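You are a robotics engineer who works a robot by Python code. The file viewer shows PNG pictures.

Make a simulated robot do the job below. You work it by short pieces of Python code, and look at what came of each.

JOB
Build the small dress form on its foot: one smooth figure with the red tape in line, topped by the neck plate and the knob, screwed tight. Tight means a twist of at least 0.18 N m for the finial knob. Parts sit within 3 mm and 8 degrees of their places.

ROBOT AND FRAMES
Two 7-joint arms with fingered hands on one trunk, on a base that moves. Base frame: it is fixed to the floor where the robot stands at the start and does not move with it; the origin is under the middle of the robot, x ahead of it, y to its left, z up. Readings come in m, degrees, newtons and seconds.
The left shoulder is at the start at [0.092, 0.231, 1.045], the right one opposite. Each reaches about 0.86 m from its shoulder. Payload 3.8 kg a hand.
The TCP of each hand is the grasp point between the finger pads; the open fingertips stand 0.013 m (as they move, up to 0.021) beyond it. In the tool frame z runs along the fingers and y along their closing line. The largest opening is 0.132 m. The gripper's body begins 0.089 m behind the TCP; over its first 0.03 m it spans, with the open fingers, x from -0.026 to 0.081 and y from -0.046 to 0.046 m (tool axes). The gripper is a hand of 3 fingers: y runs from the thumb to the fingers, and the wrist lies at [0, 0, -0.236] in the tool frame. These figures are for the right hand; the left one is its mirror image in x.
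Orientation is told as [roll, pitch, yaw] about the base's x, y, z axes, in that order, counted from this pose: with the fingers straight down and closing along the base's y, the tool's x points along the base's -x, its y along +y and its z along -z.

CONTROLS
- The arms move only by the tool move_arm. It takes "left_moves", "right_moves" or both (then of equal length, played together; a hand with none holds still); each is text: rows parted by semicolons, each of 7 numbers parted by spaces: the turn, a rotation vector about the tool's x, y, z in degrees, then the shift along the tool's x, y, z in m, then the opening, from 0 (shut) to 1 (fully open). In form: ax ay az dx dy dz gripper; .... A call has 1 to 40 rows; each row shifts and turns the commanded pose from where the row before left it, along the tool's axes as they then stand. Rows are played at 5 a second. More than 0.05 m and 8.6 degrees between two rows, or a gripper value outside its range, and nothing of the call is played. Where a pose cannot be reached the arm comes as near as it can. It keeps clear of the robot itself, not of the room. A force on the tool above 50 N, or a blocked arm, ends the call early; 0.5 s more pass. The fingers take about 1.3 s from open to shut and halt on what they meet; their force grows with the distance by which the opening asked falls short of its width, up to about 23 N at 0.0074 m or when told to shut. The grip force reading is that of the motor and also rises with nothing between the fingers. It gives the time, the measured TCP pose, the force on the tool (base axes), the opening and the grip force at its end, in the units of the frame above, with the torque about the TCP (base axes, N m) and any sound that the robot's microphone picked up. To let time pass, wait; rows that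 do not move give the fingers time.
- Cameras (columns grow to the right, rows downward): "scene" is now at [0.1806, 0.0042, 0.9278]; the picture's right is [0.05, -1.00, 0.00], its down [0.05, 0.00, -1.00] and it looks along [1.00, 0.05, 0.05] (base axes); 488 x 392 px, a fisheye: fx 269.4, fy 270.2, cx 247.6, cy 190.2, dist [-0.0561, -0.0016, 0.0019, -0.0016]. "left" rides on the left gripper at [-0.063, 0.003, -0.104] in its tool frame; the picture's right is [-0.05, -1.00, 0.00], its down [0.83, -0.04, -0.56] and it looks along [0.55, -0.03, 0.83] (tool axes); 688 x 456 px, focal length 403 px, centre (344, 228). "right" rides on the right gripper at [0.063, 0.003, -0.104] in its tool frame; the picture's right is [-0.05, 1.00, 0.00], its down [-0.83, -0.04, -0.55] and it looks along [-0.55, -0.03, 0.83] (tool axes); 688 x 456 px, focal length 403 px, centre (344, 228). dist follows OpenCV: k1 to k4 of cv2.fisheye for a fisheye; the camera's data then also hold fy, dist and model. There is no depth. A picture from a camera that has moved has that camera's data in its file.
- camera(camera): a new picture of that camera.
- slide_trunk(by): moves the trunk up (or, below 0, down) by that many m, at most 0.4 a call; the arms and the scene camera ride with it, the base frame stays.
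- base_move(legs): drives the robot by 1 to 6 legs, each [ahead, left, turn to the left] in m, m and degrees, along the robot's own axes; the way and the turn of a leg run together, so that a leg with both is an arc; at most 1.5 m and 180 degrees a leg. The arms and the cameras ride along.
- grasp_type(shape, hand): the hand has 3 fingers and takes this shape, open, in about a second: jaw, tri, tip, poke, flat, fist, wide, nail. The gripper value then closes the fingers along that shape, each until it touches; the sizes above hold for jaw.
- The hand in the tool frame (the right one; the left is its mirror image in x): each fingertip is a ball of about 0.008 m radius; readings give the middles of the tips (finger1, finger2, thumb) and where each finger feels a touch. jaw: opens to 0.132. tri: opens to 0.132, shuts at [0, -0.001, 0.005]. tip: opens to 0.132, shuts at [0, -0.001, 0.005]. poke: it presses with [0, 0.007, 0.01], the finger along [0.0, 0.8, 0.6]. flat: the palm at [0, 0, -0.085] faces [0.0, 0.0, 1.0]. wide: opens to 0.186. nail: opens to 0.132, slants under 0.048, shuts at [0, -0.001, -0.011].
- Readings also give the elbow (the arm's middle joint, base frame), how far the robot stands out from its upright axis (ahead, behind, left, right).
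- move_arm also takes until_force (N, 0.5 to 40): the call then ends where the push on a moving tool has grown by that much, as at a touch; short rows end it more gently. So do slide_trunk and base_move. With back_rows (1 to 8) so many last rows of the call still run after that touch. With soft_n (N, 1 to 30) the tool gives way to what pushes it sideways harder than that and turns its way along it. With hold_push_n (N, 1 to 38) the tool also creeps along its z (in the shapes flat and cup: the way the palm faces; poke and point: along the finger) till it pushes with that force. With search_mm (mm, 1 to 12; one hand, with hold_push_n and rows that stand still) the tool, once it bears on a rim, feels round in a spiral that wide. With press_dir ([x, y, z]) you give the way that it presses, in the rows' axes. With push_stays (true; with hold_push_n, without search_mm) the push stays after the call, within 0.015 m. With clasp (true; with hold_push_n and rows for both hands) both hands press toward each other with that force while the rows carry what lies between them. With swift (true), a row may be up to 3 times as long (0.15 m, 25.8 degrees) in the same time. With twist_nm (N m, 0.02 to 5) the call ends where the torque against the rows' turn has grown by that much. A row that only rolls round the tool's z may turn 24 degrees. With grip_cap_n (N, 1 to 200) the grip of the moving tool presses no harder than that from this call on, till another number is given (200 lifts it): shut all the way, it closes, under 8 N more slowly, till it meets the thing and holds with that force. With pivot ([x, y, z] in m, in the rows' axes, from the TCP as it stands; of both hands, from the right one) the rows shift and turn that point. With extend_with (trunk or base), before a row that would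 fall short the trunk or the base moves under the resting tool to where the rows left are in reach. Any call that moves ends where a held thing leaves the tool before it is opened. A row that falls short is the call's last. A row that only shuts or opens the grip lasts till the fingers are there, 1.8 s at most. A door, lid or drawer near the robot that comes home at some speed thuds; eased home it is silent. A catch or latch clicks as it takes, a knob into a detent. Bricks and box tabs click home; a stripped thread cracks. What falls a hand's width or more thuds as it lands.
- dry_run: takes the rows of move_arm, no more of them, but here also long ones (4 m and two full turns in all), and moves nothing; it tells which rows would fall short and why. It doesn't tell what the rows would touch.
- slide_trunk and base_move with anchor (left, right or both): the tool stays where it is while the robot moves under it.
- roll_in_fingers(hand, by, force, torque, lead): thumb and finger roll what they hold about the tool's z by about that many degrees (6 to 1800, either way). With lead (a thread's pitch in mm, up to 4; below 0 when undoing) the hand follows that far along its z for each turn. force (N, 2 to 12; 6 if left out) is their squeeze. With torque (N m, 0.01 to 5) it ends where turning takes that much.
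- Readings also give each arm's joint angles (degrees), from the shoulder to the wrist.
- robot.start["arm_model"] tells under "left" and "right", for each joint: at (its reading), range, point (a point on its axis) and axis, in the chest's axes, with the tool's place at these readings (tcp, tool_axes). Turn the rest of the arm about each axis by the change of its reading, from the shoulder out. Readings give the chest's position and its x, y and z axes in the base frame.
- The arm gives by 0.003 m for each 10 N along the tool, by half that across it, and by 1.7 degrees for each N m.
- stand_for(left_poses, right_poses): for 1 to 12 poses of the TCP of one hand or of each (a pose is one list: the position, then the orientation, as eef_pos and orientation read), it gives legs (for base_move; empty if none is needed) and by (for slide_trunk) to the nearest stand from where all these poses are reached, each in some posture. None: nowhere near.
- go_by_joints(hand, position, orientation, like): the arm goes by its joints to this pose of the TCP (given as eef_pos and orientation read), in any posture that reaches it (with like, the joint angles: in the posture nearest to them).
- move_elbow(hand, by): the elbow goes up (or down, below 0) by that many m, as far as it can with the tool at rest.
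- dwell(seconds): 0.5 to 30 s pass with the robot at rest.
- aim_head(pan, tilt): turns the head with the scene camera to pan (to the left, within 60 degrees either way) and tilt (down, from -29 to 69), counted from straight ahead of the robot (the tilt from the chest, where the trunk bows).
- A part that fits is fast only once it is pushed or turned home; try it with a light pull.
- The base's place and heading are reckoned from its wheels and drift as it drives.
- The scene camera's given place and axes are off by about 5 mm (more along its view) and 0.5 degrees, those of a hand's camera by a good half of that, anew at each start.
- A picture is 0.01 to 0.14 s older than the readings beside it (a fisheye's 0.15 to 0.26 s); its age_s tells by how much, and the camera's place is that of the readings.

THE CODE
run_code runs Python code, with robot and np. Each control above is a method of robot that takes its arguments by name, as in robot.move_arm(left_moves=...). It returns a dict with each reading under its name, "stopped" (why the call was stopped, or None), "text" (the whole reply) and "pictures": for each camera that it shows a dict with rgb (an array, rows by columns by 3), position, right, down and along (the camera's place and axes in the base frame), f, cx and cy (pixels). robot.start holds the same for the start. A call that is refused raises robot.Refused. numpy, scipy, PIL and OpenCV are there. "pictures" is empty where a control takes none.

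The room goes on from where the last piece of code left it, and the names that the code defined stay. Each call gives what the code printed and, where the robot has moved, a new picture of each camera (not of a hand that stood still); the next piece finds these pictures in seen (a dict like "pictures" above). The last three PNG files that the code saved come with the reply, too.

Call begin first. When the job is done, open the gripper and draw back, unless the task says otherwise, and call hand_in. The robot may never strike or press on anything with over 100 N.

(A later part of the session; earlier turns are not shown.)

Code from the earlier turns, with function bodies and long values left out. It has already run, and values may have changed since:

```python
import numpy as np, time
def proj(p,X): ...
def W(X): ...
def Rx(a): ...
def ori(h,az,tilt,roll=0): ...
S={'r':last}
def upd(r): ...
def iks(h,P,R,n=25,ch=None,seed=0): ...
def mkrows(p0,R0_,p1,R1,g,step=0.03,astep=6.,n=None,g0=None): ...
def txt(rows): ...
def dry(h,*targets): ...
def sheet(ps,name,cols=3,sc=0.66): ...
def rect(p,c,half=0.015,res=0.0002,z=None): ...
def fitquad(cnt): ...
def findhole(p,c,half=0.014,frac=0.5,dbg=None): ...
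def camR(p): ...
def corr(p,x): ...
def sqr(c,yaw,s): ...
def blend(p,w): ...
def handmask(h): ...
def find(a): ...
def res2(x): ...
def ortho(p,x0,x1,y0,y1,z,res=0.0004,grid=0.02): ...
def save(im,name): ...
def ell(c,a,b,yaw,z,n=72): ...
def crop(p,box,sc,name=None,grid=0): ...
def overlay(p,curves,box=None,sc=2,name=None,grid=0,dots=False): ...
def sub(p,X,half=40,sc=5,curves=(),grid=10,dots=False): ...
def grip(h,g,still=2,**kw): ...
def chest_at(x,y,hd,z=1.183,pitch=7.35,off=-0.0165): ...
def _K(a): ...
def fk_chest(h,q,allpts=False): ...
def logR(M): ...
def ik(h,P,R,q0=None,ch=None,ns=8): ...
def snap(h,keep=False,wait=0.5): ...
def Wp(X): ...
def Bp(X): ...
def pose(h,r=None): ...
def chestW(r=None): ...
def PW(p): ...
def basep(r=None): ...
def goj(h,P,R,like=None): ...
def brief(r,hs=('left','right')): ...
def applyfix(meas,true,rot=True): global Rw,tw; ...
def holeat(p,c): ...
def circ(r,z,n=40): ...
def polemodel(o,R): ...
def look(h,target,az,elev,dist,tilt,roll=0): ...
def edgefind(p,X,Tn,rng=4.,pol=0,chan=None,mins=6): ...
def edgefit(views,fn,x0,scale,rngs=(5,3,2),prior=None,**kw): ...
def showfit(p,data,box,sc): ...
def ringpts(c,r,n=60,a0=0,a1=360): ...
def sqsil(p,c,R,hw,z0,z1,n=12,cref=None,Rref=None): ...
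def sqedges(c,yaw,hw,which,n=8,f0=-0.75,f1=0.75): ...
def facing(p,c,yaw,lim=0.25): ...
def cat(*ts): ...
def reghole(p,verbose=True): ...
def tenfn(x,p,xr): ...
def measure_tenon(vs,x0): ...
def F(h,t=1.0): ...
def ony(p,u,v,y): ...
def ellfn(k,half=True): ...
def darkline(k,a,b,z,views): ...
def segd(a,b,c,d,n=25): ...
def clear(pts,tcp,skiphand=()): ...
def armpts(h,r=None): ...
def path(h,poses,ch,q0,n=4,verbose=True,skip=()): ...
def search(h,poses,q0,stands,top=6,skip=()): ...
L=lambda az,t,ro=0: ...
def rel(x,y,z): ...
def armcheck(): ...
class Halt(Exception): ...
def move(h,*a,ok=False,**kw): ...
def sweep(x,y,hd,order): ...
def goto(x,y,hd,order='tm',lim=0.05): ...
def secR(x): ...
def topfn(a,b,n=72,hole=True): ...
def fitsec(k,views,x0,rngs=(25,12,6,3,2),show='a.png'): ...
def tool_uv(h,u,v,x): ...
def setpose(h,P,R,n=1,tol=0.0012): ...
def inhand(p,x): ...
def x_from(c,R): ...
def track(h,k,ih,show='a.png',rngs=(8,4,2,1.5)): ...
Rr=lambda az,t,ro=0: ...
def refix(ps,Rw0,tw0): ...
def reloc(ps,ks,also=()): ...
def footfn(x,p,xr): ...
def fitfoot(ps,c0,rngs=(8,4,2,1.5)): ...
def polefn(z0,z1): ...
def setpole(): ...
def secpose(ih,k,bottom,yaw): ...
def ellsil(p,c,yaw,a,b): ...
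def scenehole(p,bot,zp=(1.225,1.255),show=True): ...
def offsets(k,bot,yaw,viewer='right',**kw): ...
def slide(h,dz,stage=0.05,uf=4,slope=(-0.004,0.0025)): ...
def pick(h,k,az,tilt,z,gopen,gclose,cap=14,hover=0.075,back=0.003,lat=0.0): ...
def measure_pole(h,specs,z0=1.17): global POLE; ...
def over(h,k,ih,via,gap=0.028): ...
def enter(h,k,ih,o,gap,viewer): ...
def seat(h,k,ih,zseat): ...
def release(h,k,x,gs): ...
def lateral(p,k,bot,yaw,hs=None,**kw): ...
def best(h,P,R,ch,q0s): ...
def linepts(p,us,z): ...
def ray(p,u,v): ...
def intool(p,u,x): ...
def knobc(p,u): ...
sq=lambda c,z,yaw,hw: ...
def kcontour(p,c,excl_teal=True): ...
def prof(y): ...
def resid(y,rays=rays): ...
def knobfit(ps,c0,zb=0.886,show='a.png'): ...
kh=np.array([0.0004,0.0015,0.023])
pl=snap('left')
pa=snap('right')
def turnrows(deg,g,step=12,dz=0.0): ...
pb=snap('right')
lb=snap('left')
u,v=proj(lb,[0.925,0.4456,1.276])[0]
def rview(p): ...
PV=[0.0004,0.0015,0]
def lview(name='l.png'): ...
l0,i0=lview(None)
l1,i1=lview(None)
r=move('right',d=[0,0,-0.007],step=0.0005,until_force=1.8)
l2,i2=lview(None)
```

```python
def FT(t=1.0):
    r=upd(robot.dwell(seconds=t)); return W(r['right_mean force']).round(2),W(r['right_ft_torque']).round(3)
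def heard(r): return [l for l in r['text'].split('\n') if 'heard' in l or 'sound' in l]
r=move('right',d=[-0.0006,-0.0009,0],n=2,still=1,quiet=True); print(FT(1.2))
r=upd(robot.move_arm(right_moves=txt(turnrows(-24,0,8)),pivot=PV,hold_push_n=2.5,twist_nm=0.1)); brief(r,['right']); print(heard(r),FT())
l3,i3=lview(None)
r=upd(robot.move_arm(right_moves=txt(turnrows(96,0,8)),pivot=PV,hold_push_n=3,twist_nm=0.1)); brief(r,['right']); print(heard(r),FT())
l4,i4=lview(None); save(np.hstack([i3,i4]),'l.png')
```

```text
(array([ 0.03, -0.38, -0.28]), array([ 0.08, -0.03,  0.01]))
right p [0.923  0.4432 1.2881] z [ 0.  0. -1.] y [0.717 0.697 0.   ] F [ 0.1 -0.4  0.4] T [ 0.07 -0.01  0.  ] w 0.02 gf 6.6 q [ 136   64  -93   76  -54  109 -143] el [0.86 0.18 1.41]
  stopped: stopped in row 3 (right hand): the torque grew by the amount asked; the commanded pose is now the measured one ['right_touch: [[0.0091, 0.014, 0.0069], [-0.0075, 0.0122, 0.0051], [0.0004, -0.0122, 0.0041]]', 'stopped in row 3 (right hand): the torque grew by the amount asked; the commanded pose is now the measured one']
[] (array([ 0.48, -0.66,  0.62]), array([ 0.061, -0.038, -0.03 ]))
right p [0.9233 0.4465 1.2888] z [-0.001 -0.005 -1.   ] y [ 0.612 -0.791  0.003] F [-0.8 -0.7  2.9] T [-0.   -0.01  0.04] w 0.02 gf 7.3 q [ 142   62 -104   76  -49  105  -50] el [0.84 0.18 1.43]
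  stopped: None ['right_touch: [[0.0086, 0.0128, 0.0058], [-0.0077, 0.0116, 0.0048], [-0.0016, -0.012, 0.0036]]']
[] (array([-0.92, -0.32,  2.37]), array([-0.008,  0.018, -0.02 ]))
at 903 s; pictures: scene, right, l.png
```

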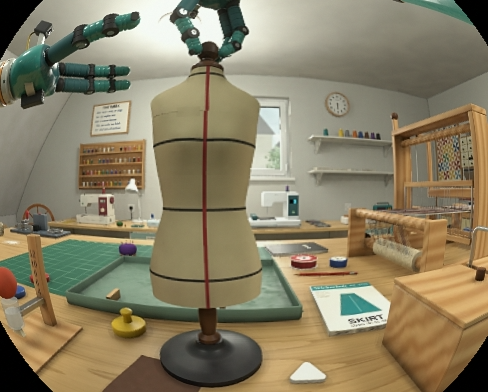

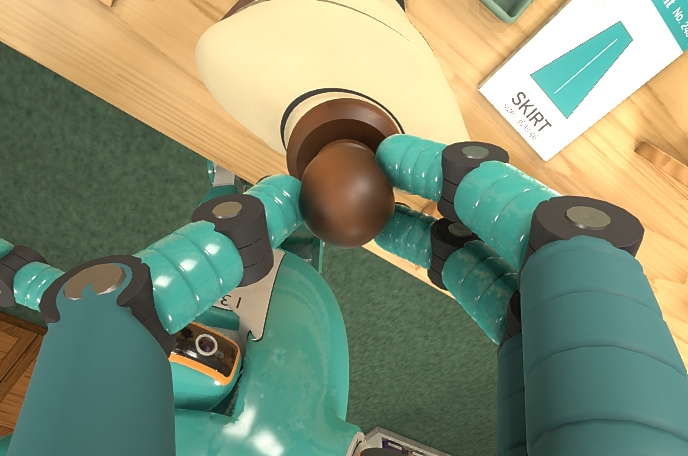

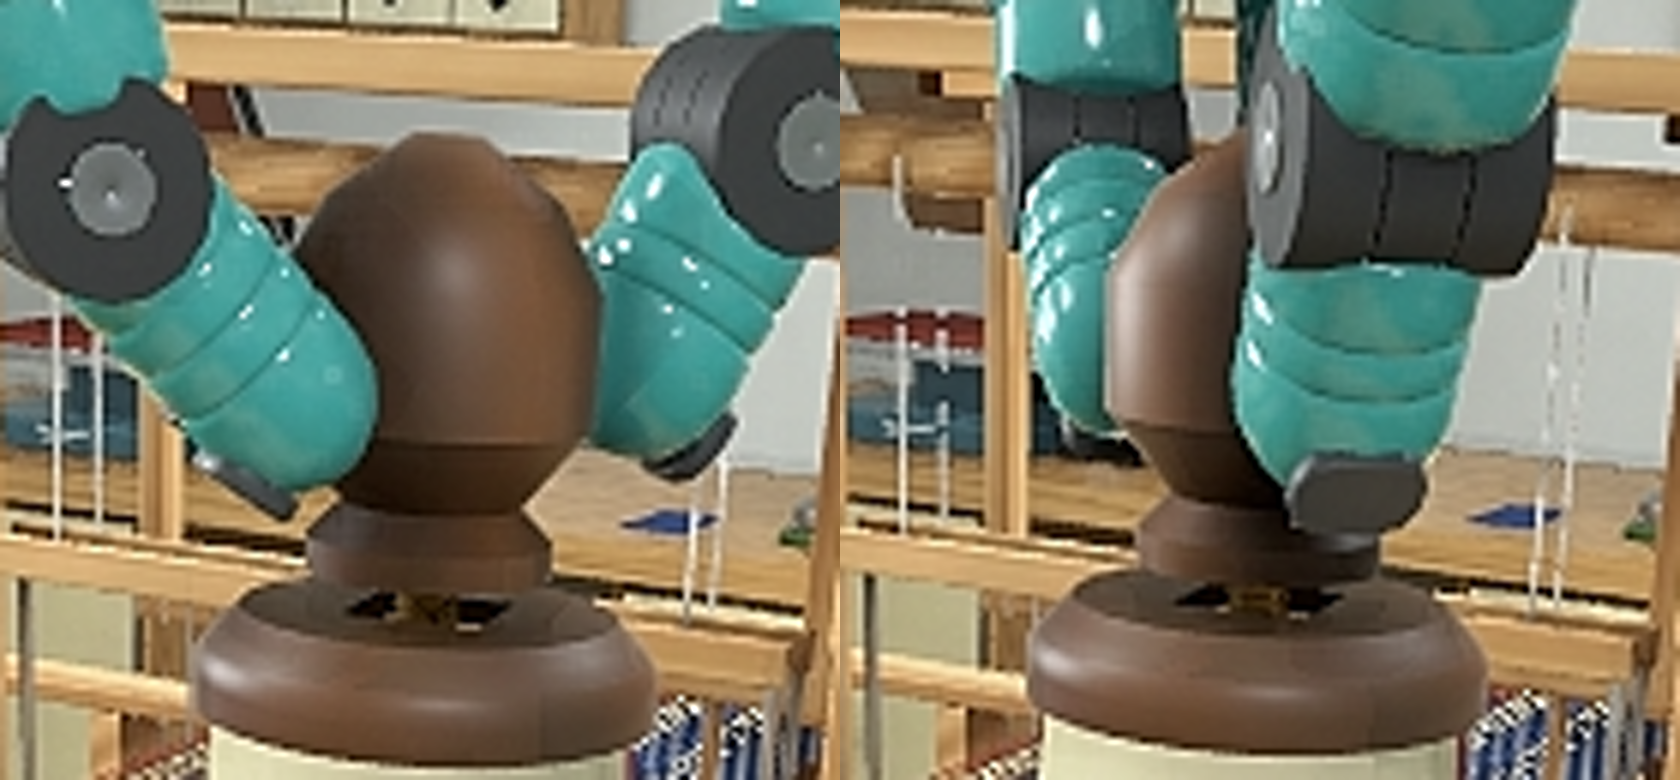

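```python
def ease(lim=0.5):
    f,t=FT(0.8)
    if np.linalg.norm(f[:2])>lim:
        move('right',d=np.r_[np.clip(f[:2]*0.0008,-0.001,0.001),0],n=1,still=1,quiet=True)
    return f,t
print(ease())
ims=[]
for k in range(2):
    r=upd(robot.move_arm(right_moves=txt(turnrows(100,0,10)),pivot=PV,hold_push_n=2.5,twist_nm=0.12)); brief(r,['right']); print(heard(r),ease())
    ims.append(lview(None)[1])
    if r['stopped']: break
save(np.hstack(ims),'l.png')
```

```text
(array([-0.69, -0.22,  2.54]), array([ 0.003, -0.031,  0.02 ]))
right p [0.9239 0.448  1.2877] z [-0.005 -0.002 -1.   ] y [-0.88  -0.475  0.005] F [ 0.5 -0.2  0.6] T [ 0.03 -0.03 -0.03] w 0.0201 gf 4.8 q [ 150   60 -118   75  -42  100   44] el [0.82 0.18 1.45]
  stopped: None ['right_touch: [[0.0095, 0.0125, 0.005], [-0.0085, 0.012, 0.0052], [-0.0008, -0.0122, 0.0043]]']
[] (array([0.28, 0.27, 1.77]), array([0.031, 0.003, 0.07 ]))
right p [0.924  0.4458 1.2867] z [ 0.001 -0.003 -1.   ] y [-0.307  0.952 -0.003] F [0.7 0.2 3.2] T [-0.02  0.    0.04] w 0.0198 gf 7.1 q [ 159   55 -136   76  -32   94  137] el [0.79 0.19 1.48]
  stopped: None ['right_touch: [[0.0095, 0.0117, 0.0043], [-0.0077, 0.012, 0.0039], [-0.0002, -0.0117, 0.0044]]']
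[] (array([0.4 , 0.39, 2.96]), array([-0.017,  0.014,  0.04 ]))
at 912 s; pictures: scene, right, l.png
```

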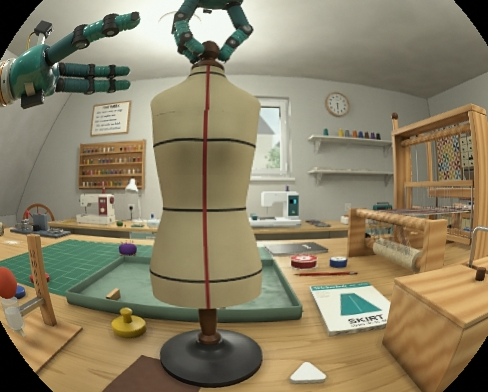

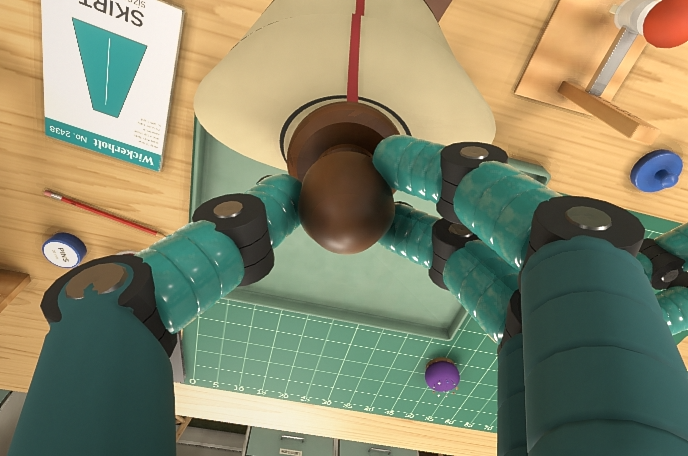

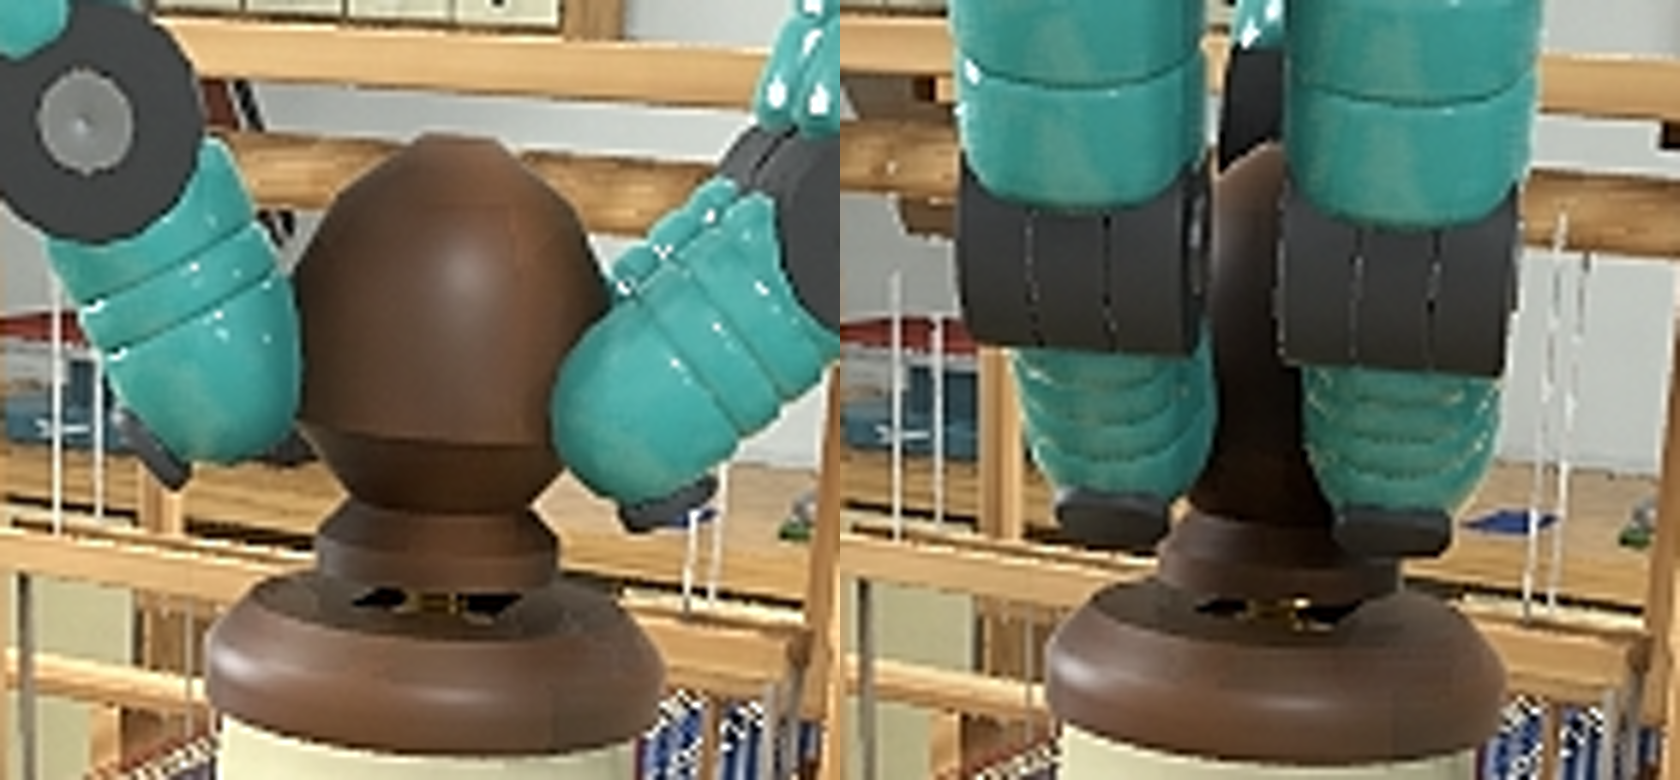

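```python
def azof(): 
    Rr_=pose('right')[1]; return np.degrees(np.arctan2(Rr_[1,0],Rr_[0,0]))
def rewind(deg,z):
    r=grip('right',0.29,still=2)
    r=move('right',d=[0,0,z-pose('right')[0][2]],n=1,quiet=True)
    r=upd(robot.move_arm(right_moves=txt(turnrows(-deg,0.29,15)),pivot=PV)); 
    if r['stopped']: raise Halt(r['stopped'])
    R=Rr(azof(),0); r=move('right',np.r_[KC-(R@np.array(PV))[:2],z],R,n=2,still=1)
    return r
KC=np.array([0.9248,0.4462])
r=rewind(280,1.2895); print(azof())
pa=snap('right'); l5_,i5=lview(None)
k=pa['tcp']+pa['R']@kh
im=overlay(pa,[ringpts(k,0.011,41,0,369)[0],ringpts(k+[0,0,0.012],0.0138,41,0,369)[0],ringpts(k+[0,0,0.023],0.0139,41,0,369)[0]],box=(250,75,450,270),sc=4)
save(np.hstack([im,i5]),'l.png')
```

```text
right p [0.9251 0.4451 1.289 ] z [-0.002 -0.003 -1.   ] y [ 0.882  0.47  -0.003] F [-0.   0.3  1. ] T [0.   0.   0.02] w 0.0374 gf 0.1 q [ 136   63  -91   76  -55  110 -127] el [0.86 0.18 1.41]
118.0582242518901
at 920 s; pictures: scene, right, l.png
```

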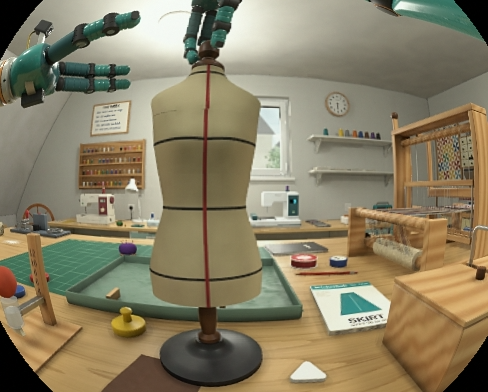

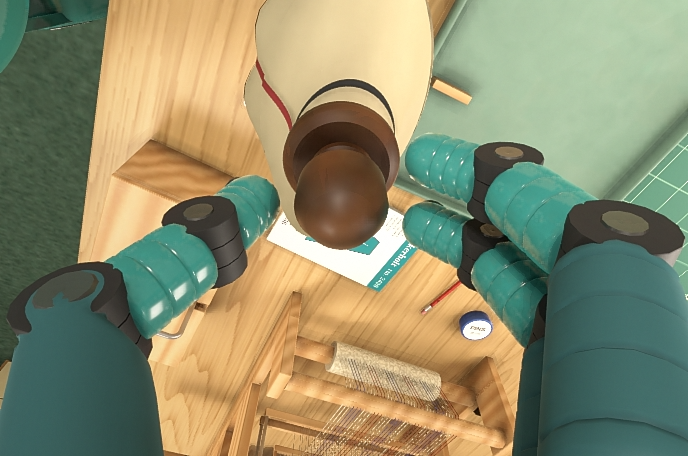

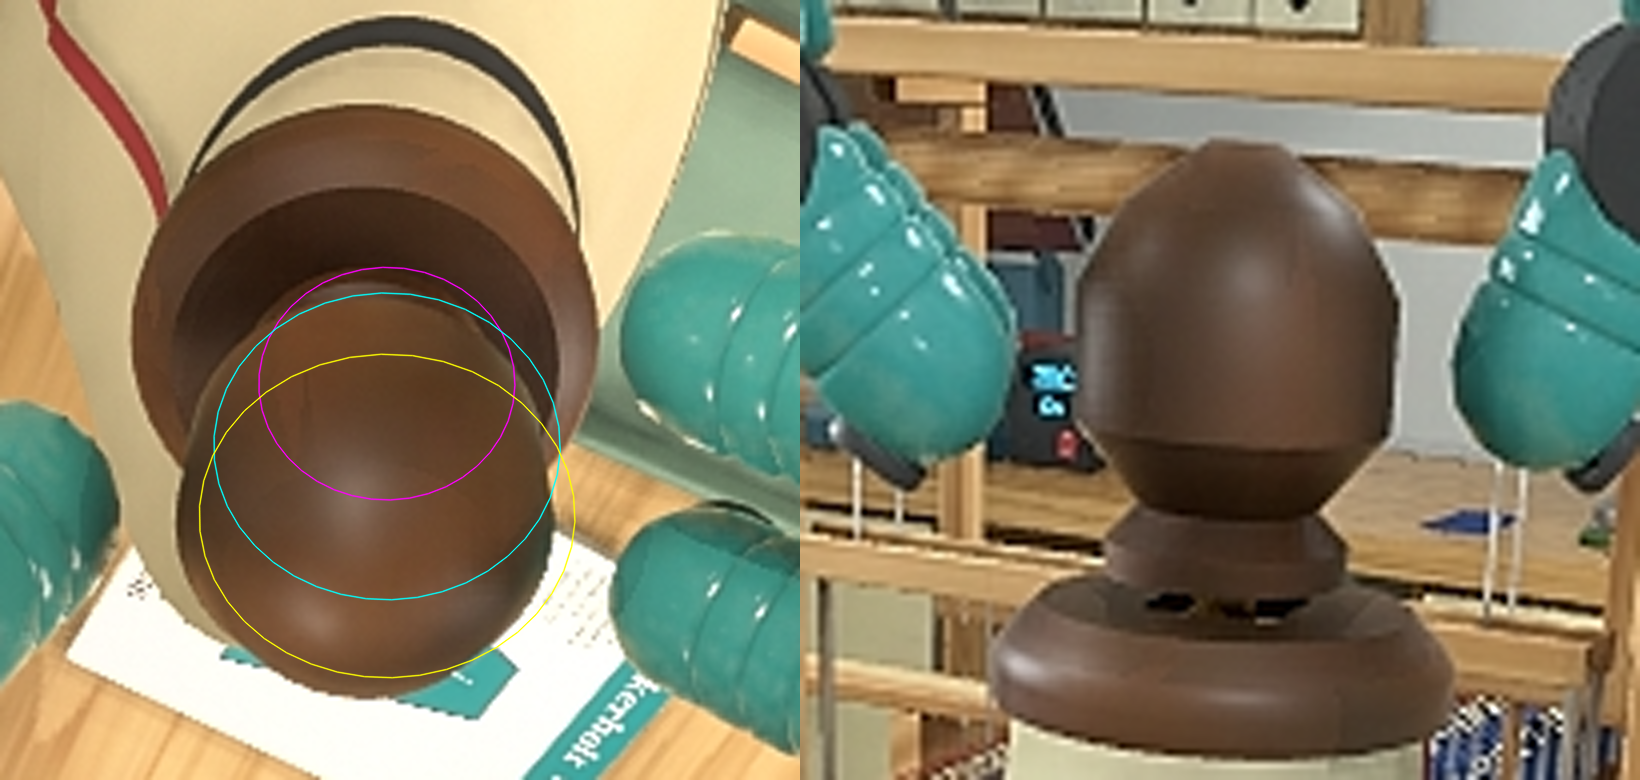

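```python
r=move('right',d=pa['R']@np.array([-0.0005,-0.0016,0]),n=1,still=1,quiet=True)
r=grip('right',0.0,still=3,grip_cap_n=7); print(r['right_grip_width'],r.get('right_touch')); print(ease())
def stroke(deg,tw=0.12,parts=3,step=10):
    for k in range(parts):
        r=upd(robot.move_arm(right_moves=txt(turnrows(deg/parts,0,step,dz=0.0012*deg/parts/360)),pivot=PV,twist_nm=tw)); 
        print('az %.0f'%azof(),pose('right')[0].round(4),r['stopped'],heard(r),ease())
        if r['stopped']: return r
    return r
r=stroke(280)
l6,i6=lview(None); save(np.hstack([i5,i6]),'l.png')
```

```text
0.0209 [[0.008, 0.0149, 0.0045], [-0.0086, 0.0133, 0.0062], [-0.0003, -0.0128, 0.0041]]
(array([ 0.26, -0.24,  0.03]), array([-0.009, -0.004,  0.02 ]))
az 25 [0.9232 0.449  1.2898] None [] (array([-0.12, -0.13,  0.1 ]), array([-0.009, -0.004,  0.03 ]))
az -69 [0.9241 0.4472 1.2913] None [] (array([0.26, 0.32, 0.92]), array([-0.021,  0.045,  0.03 ]))
az -162 [0.9249 0.4439 1.2901] None [] (array([ 0.4 ,  0.47, -0.44]), array([0.019, 0.031, 0.01 ]))
at 934 s; pictures: scene, right, l.png
```

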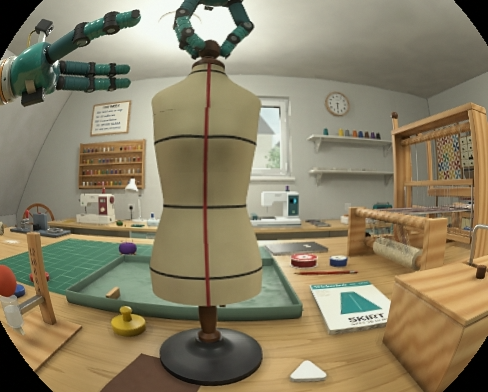

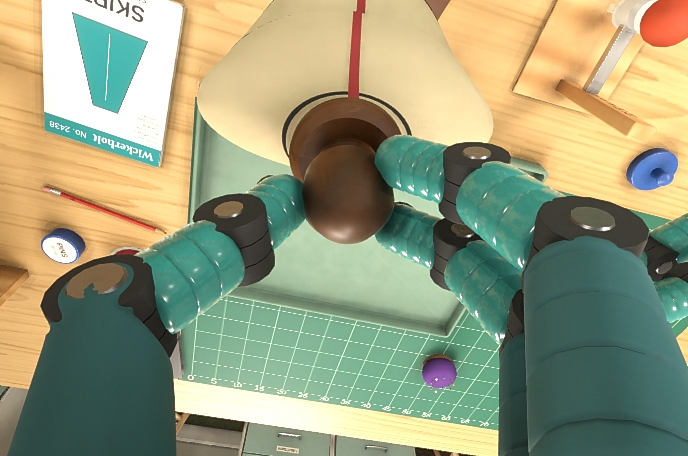

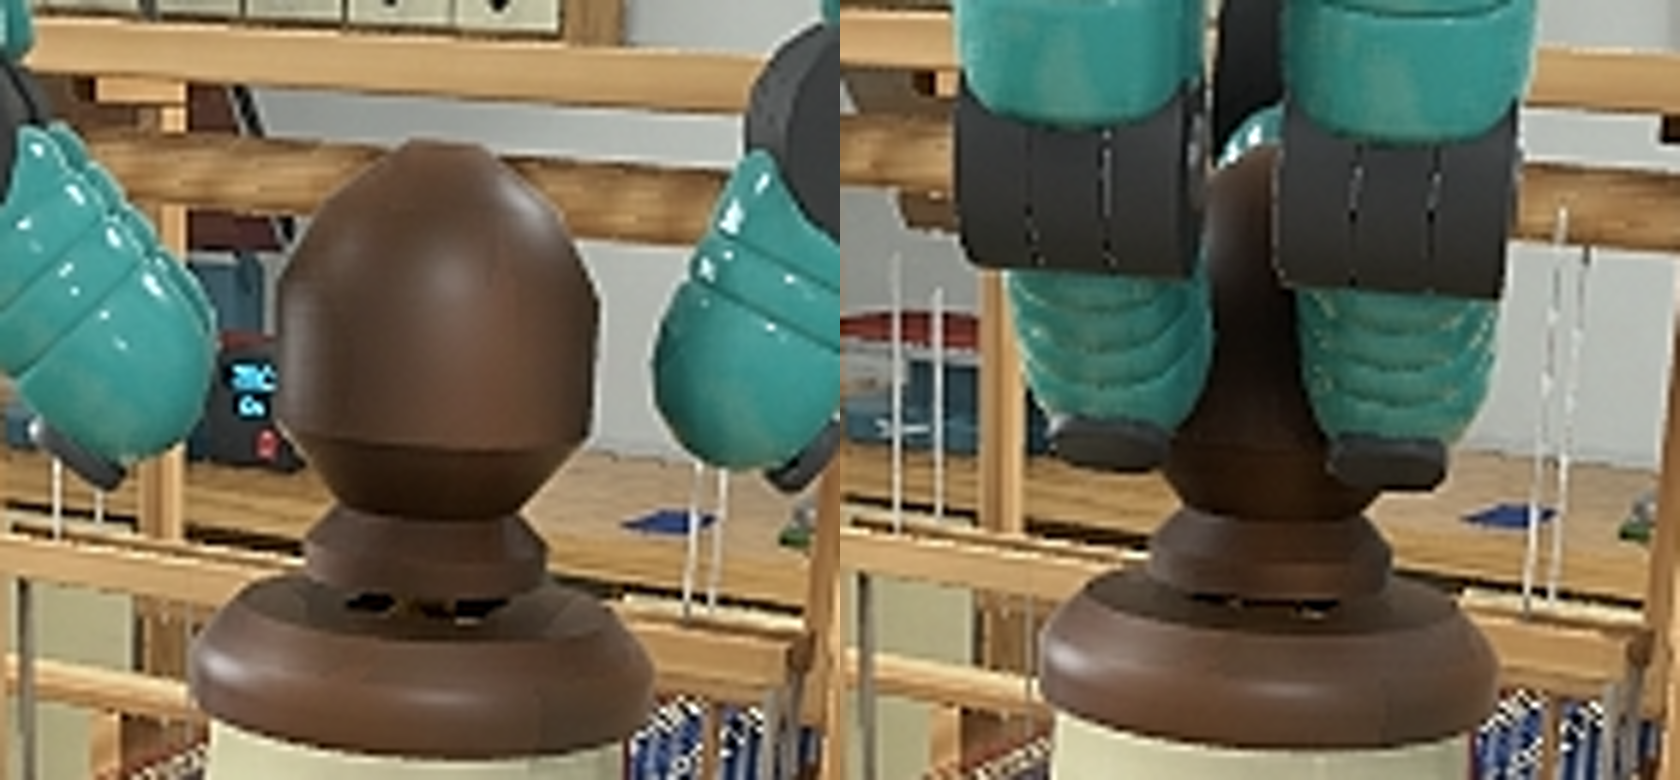

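```python
def centre(show=False):
    p=snap('right'); a=azof()
    fn=lambda x,p_,xr: ringpts(np.r_[x,1.263],0.0171,50,a-105,a+105)
    x,q,d=edgefit([p],fn,KC,[1e-3,1e-3],rngs=(7,4,2),mins=3)
    e=p['R'].T@(np.r_[x,1.263]-p['tcp']); print('plate in tool',(e*1e3).round(1),q)
    im=overlay(p,[fn(x,p,x)[0]],box=(250,75,450,270),sc=4,dots=True)
    ee=np.r_[e[:2]-np.array(PV[:2]),0]
    if np.linalg.norm(ee)>0.004: raise Halt('centre fit doubtful')
    if np.linalg.norm(ee)>0.0005: move('right',d=p['R']@ee,n=1,still=1,quiet=True)
    return im
KC=np.array([0.9243,0.4458])
r=rewind(280,1.2882); ic=centre(); l7,i7=lview(None)
r=grip('right',0.0,still=3,grip_cap_n=7); print(r['right_grip_width'],r.get('right_touch')); print(ease())
r=stroke(280)
l8,i8=lview(None); save(np.hstack([i7,i8]),'l.png'); save(ic,'a.png')
```

```text
right p [0.9231 0.4459 1.2889] z [-0.002  0.003 -1.   ] y [0.881 0.473 0.   ] F [-0.  -1.1 -0.7] T [-0.01 -0.03 -0.02] w 0.0387 gf 0.1 q [ 133   63  -89   76  -56  110 -126] el [0.86 0.18 1.41]
plate in tool [-0.5  0.8 26. ] (0.11, 50)
0.0213 [[0.0086, 0.0142, 0.0054], [-0.0072, 0.0129, 0.0057], [0.0003, -0.012, 0.0037]]
(array([-0.15, -0.38,  0.09]), array([ 0.027, -0.01 ,  0.01 ]))
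az 25 [0.9235 0.4472 1.2894] None [] (array([-0.79, -0.45, -0.18]), array([-0.027,  0.01 ,  0.04 ]))
az -68 [0.9235 0.4462 1.2896] None [] (array([ 0.31,  1.17, -3.08]), array([-0.017,  0.014,  0.03 ]))
az -162 [0.9251 0.4452 1.2887] None [] (array([ 1.6 , -0.92,  0.39]), array([0.027, 0.012, 0.03 ]))
at 958 s; pictures: scene, l.png, a.png
```

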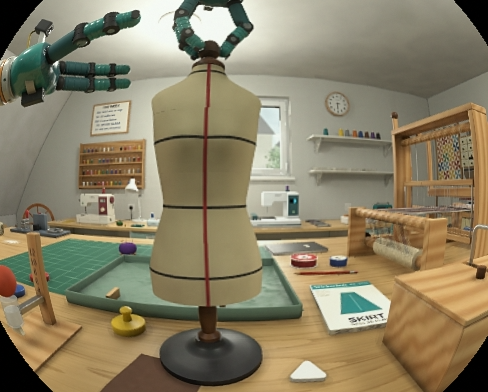

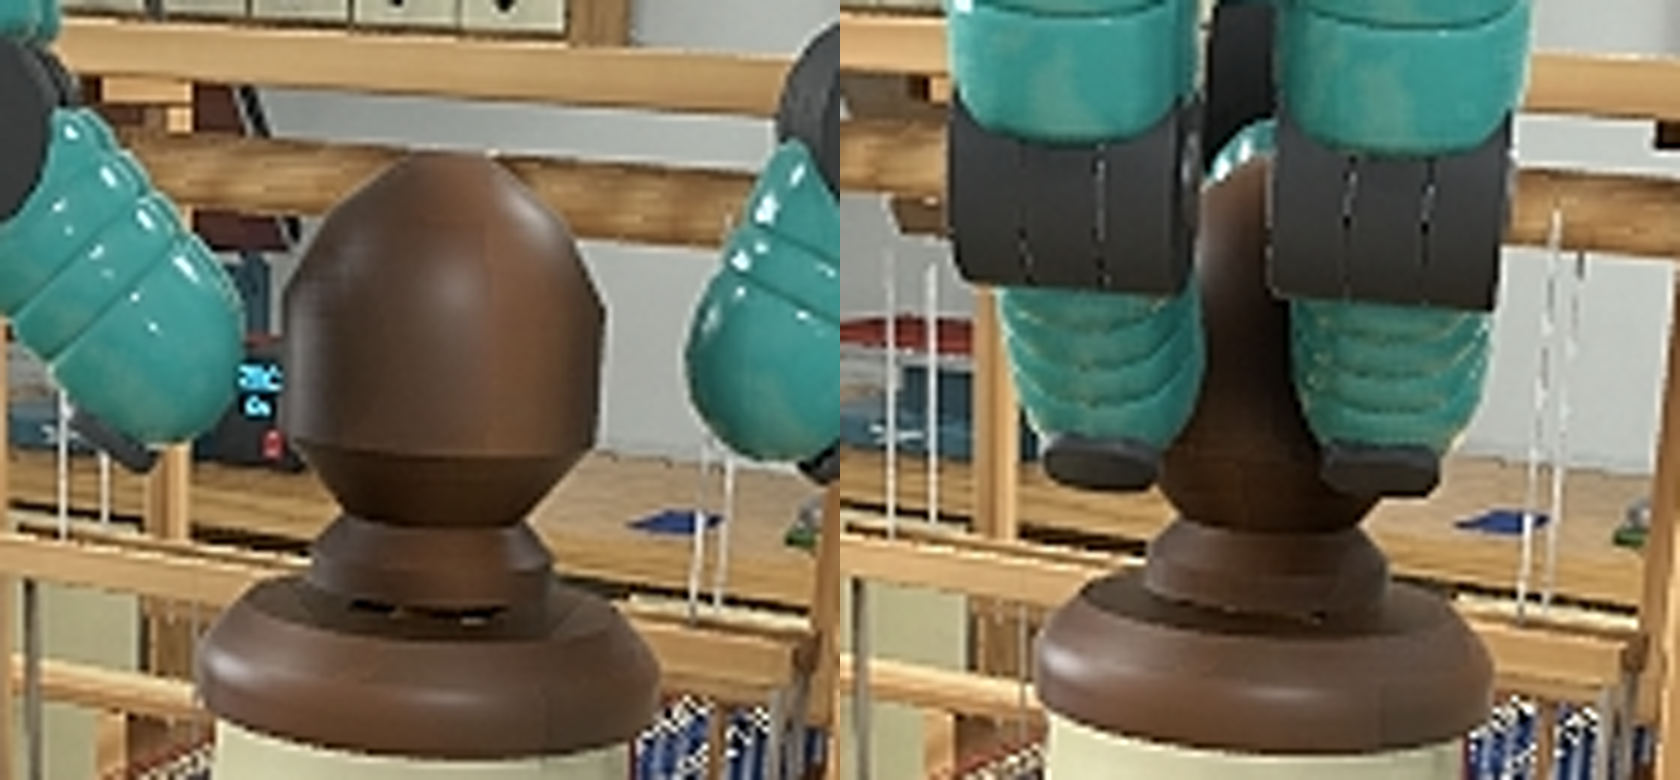

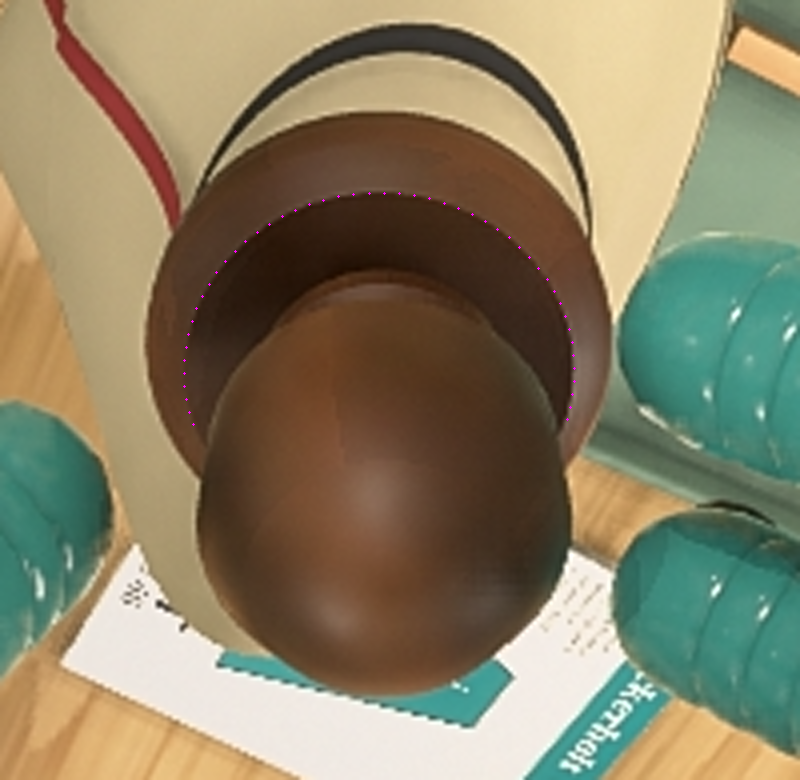

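```python
r=rewind(280,1.2865); ic=centre(); l9,i9=lview(None); s0=snap('scene')
r=grip('right',0.0,still=3,grip_cap_n=7); r=grip('right',0.0,still=2,grip_cap_n=15); print(r['right_grip_width'],r['right_gripper_force'],r.get('right_touch')); print(ease())
r=stroke(280,tw=0.12,parts=4,step=6)
l10,i10=lview(None); save(np.hstack([i9,i10]),'l.png')
```

```text
right p [0.9242 0.4433 1.2869] z [ 0.002 -0.001 -1.   ] y [0.879 0.477 0.002] F [0.5 0.8 0. ] T [ 0.03 -0.02  0.  ] w 0.0361 gf 0.0 q [ 134   64  -90   77  -56  110 -126] el [0.86 0.18 1.41]
plate in tool [ 2.3  2.1 23.7] (0.08, 50)
0.0187 14.9 [[0.0085, 0.0141, 0.0055], [-0.0097, 0.0127, 0.0058], [0.0004, -0.0106, 0.0052]]
(array([-0.25,  0.01,  0.66]), array([ 0.026, -0.032,  0.01 ]))
az 49 [0.9232 0.4457 1.2859] None [] (array([0.15, 0.23, 0.1 ]), array([-0.009, -0.004,  0.05 ]))
az -22 [0.9247 0.4477 1.2877] None [] (array([0.23, 0.48, 2.28]), array([-0.013,  0.005,  0.03 ]))
az -91 [0.9258 0.4463 1.2862] None [] (array([0.28, 0.06, 2.67]), array([-0.017,  0.014,  0.08 ]))
az -161 [0.9246 0.4432 1.2876] None [] (array([ 0.71, -0.75,  0.09]), array([ 0.036, -0.006,  0.04 ]))
at 985 s; pictures: scene, l.png
```

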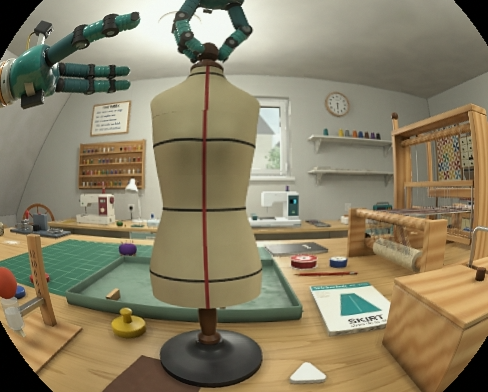

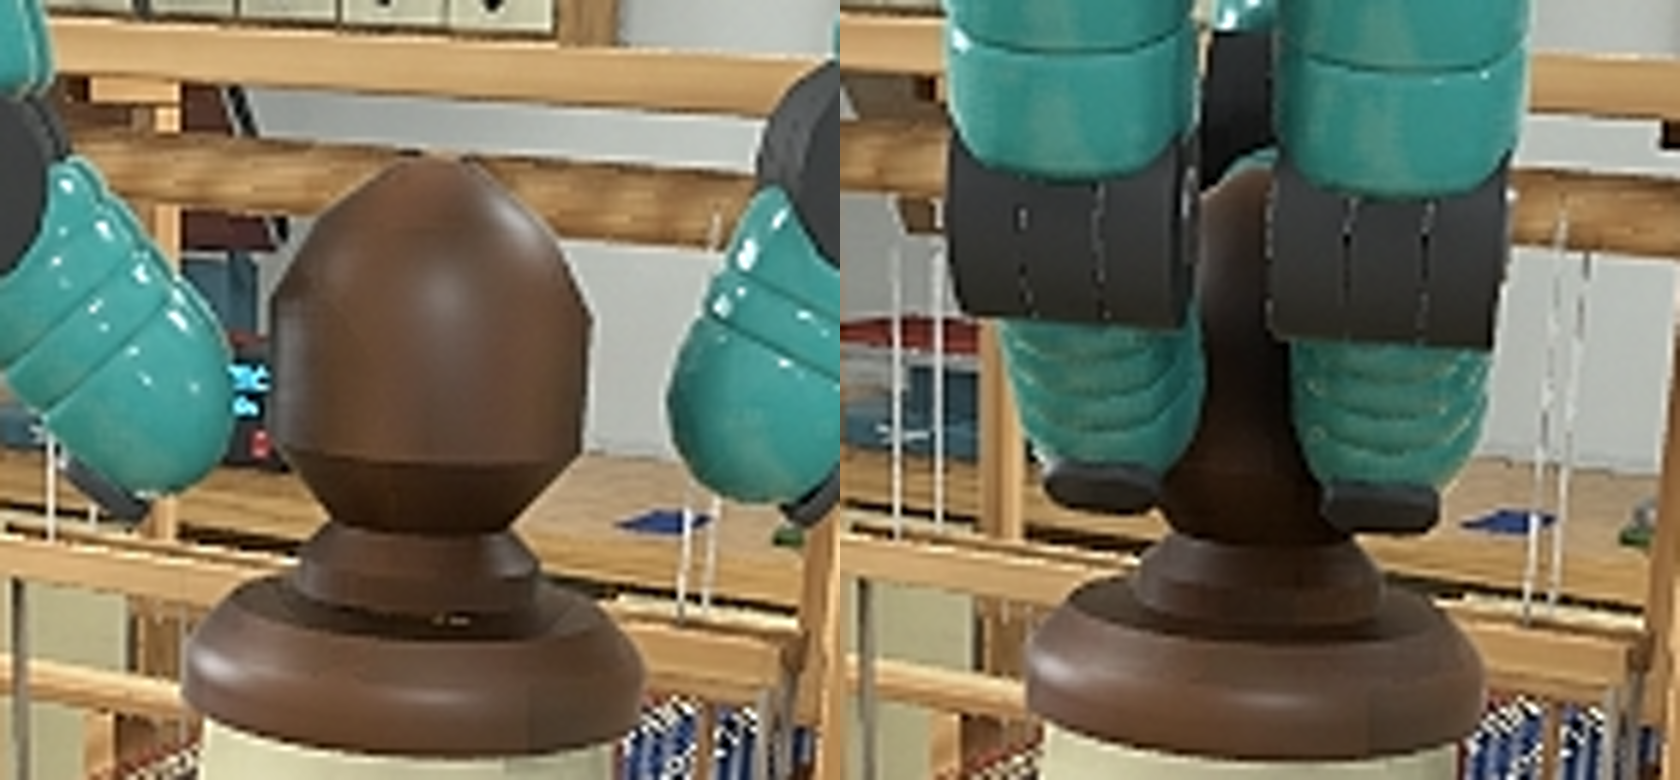

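```python
KC=np.array([0.9243,0.4462])
r=rewind(280,1.2860); ic=centre(); l11,i11=lview(None)
r=grip('right',0.0,still=3,grip_cap_n=7); r=grip('right',0.0,still=2,grip_cap_n=18); print(r['right_grip_width'],r['right_gripper_force'],r.get('right_touch')); print(ease())
r=stroke(280,tw=0.11,parts=5,step=4)
l12,i12=lview(None); save(np.hstack([i11,i12]),'l.png')
```

```text
right p [0.9228 0.4444 1.2855] z [ 0.002 -0.001 -1.   ] y [0.877 0.48  0.002] F [ 0.3  0.6 -0.2] T [-0.01  0.03 -0.01] w 0.0389 gf 0.1 q [ 137   64  -94   77  -54  108 -127] el [0.86 0.17 1.41]
plate in tool [-0.1  1.7 22. ] (0.12, 50)
0.0202 12.5 [[0.0084, 0.013, 0.0056], [-0.0075, 0.0139, 0.0047], [-0.0005, -0.0114, 0.0037]]
(array([ 0.11, -0.3 ,  0.22]), array([ 0.005,  0.013, -0.05 ]))
az 63 [0.923  0.4464 1.2847] None [] (array([-0.11,  0.08,  0.24]), array([-0.018, -0.008,  0.   ]))
az 7 [0.9249 0.4481 1.2837] None [] (array([ 0.33, -0.  ,  0.46]), array([ 0.031, -0.019,  0.01 ]))
az -49 [0.9258 0.4471 1.2829] None [] (array([ 0.85, -0.02, -0.15]), array([-0.005, -0.013,  0.06 ]))
az -105 [0.9271 0.4445 1.2849] None [] (array([ 0.09, -0.32,  0.  ]), array([ 0.027, -0.01 ,  0.03 ]))
az -161 [0.927  0.4446 1.2851] None [] (array([-0.58, -0.42,  0.08]), array([ 0.004, -0.009,  0.1  ]))
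at 1019 s; pictures: scene, right, l.png
```

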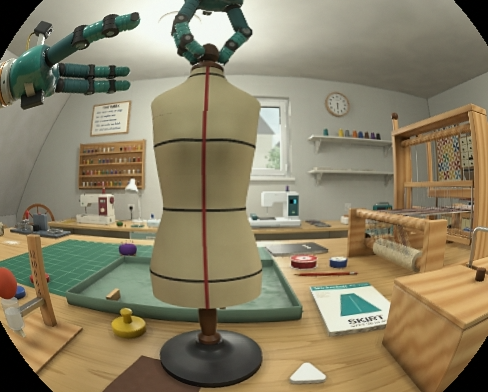

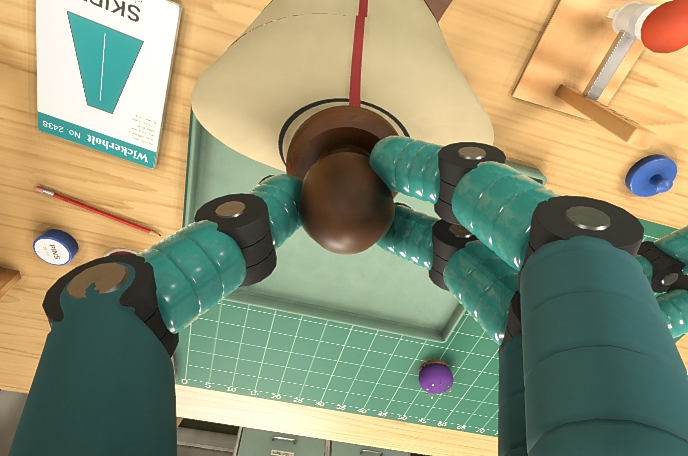

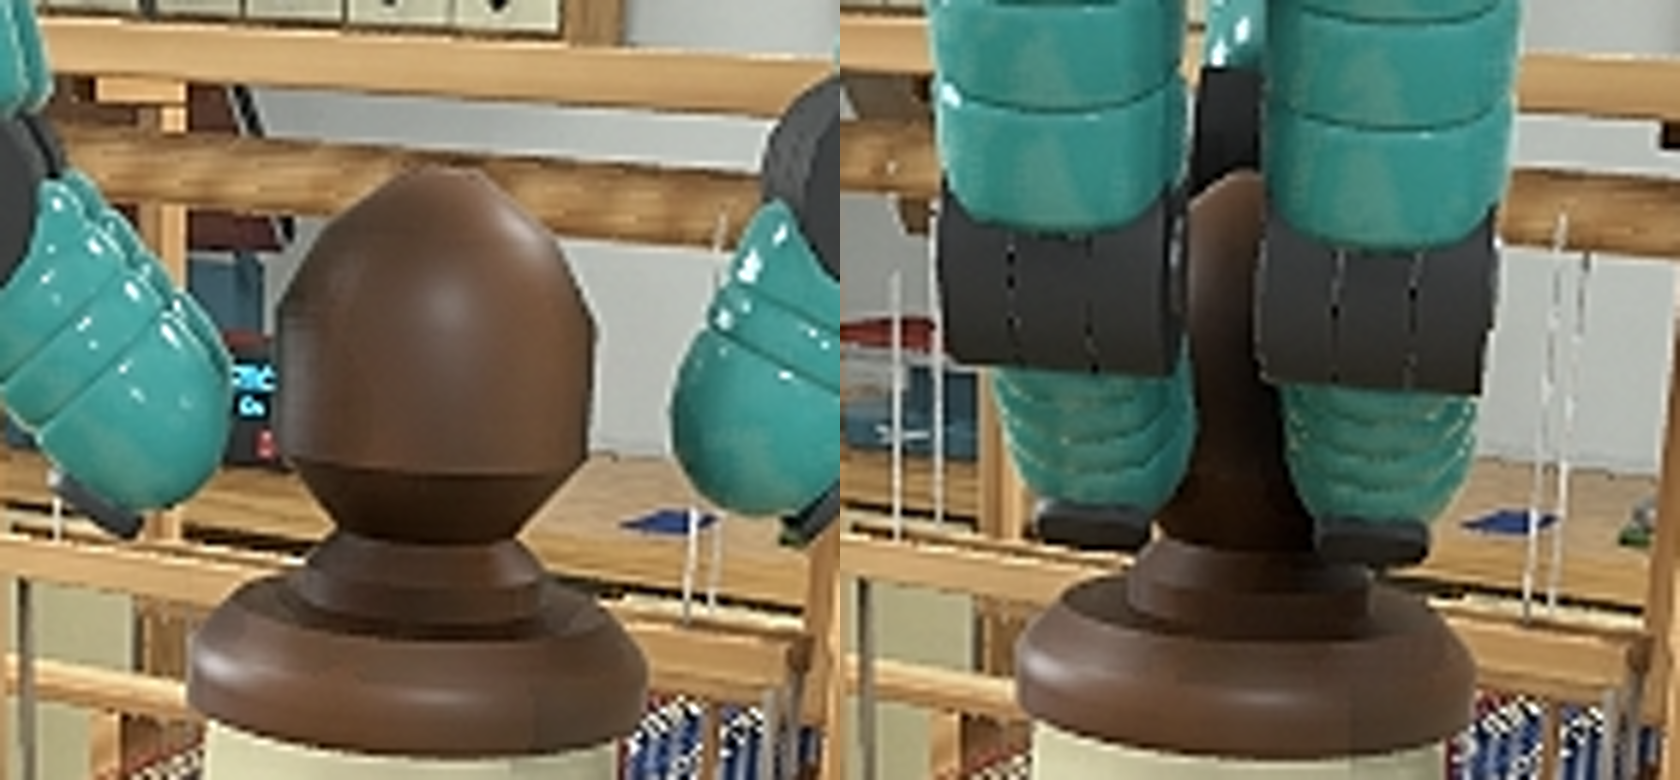

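```python
def Tz(n=8):
    v=[upd(robot.dwell(seconds=0.5))['right_ft_torque'][2] for _ in range(n)]; return round(float(np.mean(v)),3),round(float(np.std(v)/np.sqrt(n)),3)
print('held',Tz(),S['r']['right_gripper_force'])
KC=np.array([0.9247,0.4460])
r=rewind(270,1.2858); ic=centre(); l13,i13=lview(None); T0=Tz(12); print('zero',T0); s1=snap('scene')
r=grip('right',0.0,still=3,grip_cap_n=7); r=grip('right',0.0,still=5,grip_cap_n=200); print(r['right_grip_width'],r['right_gripper_force'],r.get('right_touch')); print(ease(),Tz())
log=[]
for k in range(6):
    r=upd(robot.move_arm(right_moves=txt(turnrows(6,0,2)),pivot=PV,twist_nm=0.15)); t=Tz(5); log.append((azof(),t[0]))
    print('az %.1f'%azof(),t,r['stopped'],heard(r),W(S['r']['right_mean force']).round(1),S['r']['right_gripper_force'])
    if t[0]-T0[0]>0.17 or r['stopped']: break
l14,i14=lview(None); save(np.hstack([i13,i14]),'l.png')
```

```text
held (0.092, 0.008) 17.9
right p [0.9214 0.4447 1.2859] z [-0.001 -0.002 -1.   ] y [ 0.947  0.32  -0.002] F [-0.5 -0.2 -0.4] T [-0.01 -0.02  0.02] w 0.0377 gf 0.1 q [ 138   64  -93   77  -54  109 -117] el [0.86 0.18 1.41]
plate in tool [ 0.1  1.3 22.8] (0.16, 47)
zero (-0.009, 0.007)
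0.0178 16.3 [[0.0087, 0.0122, 0.0063], [-0.0099, 0.0122, 0.0072], [0.0001, -0.0115, 0.0052]]
(array([-0.13,  0.21,  0.7 ]), array([-0.027, -0.012,  0.02 ])) (0.001, 0.005)
az 102.8 (0.108, 0.007) None [] [-0.1  0.3  0.3] 22.7
az 97.1 (0.11, 0.01) None [] [-0.4 -0.   2.4] 23.0
az 91.0 (0.136, 0.009) None [] [-0.1 -0.2 -0.1] 22.9
az 85.1 (0.128, 0.008) None [] [0.  0.2 0.1] 22.9
az 79.2 (0.128, 0.007) None [] [ 0.4 -0.   4.5] 22.3
az 73.2 (0.148, 0.005) None [] [ 0.  -0.1  4. ] 23.0
at 1067 s; pictures: scene, right, l.png
```

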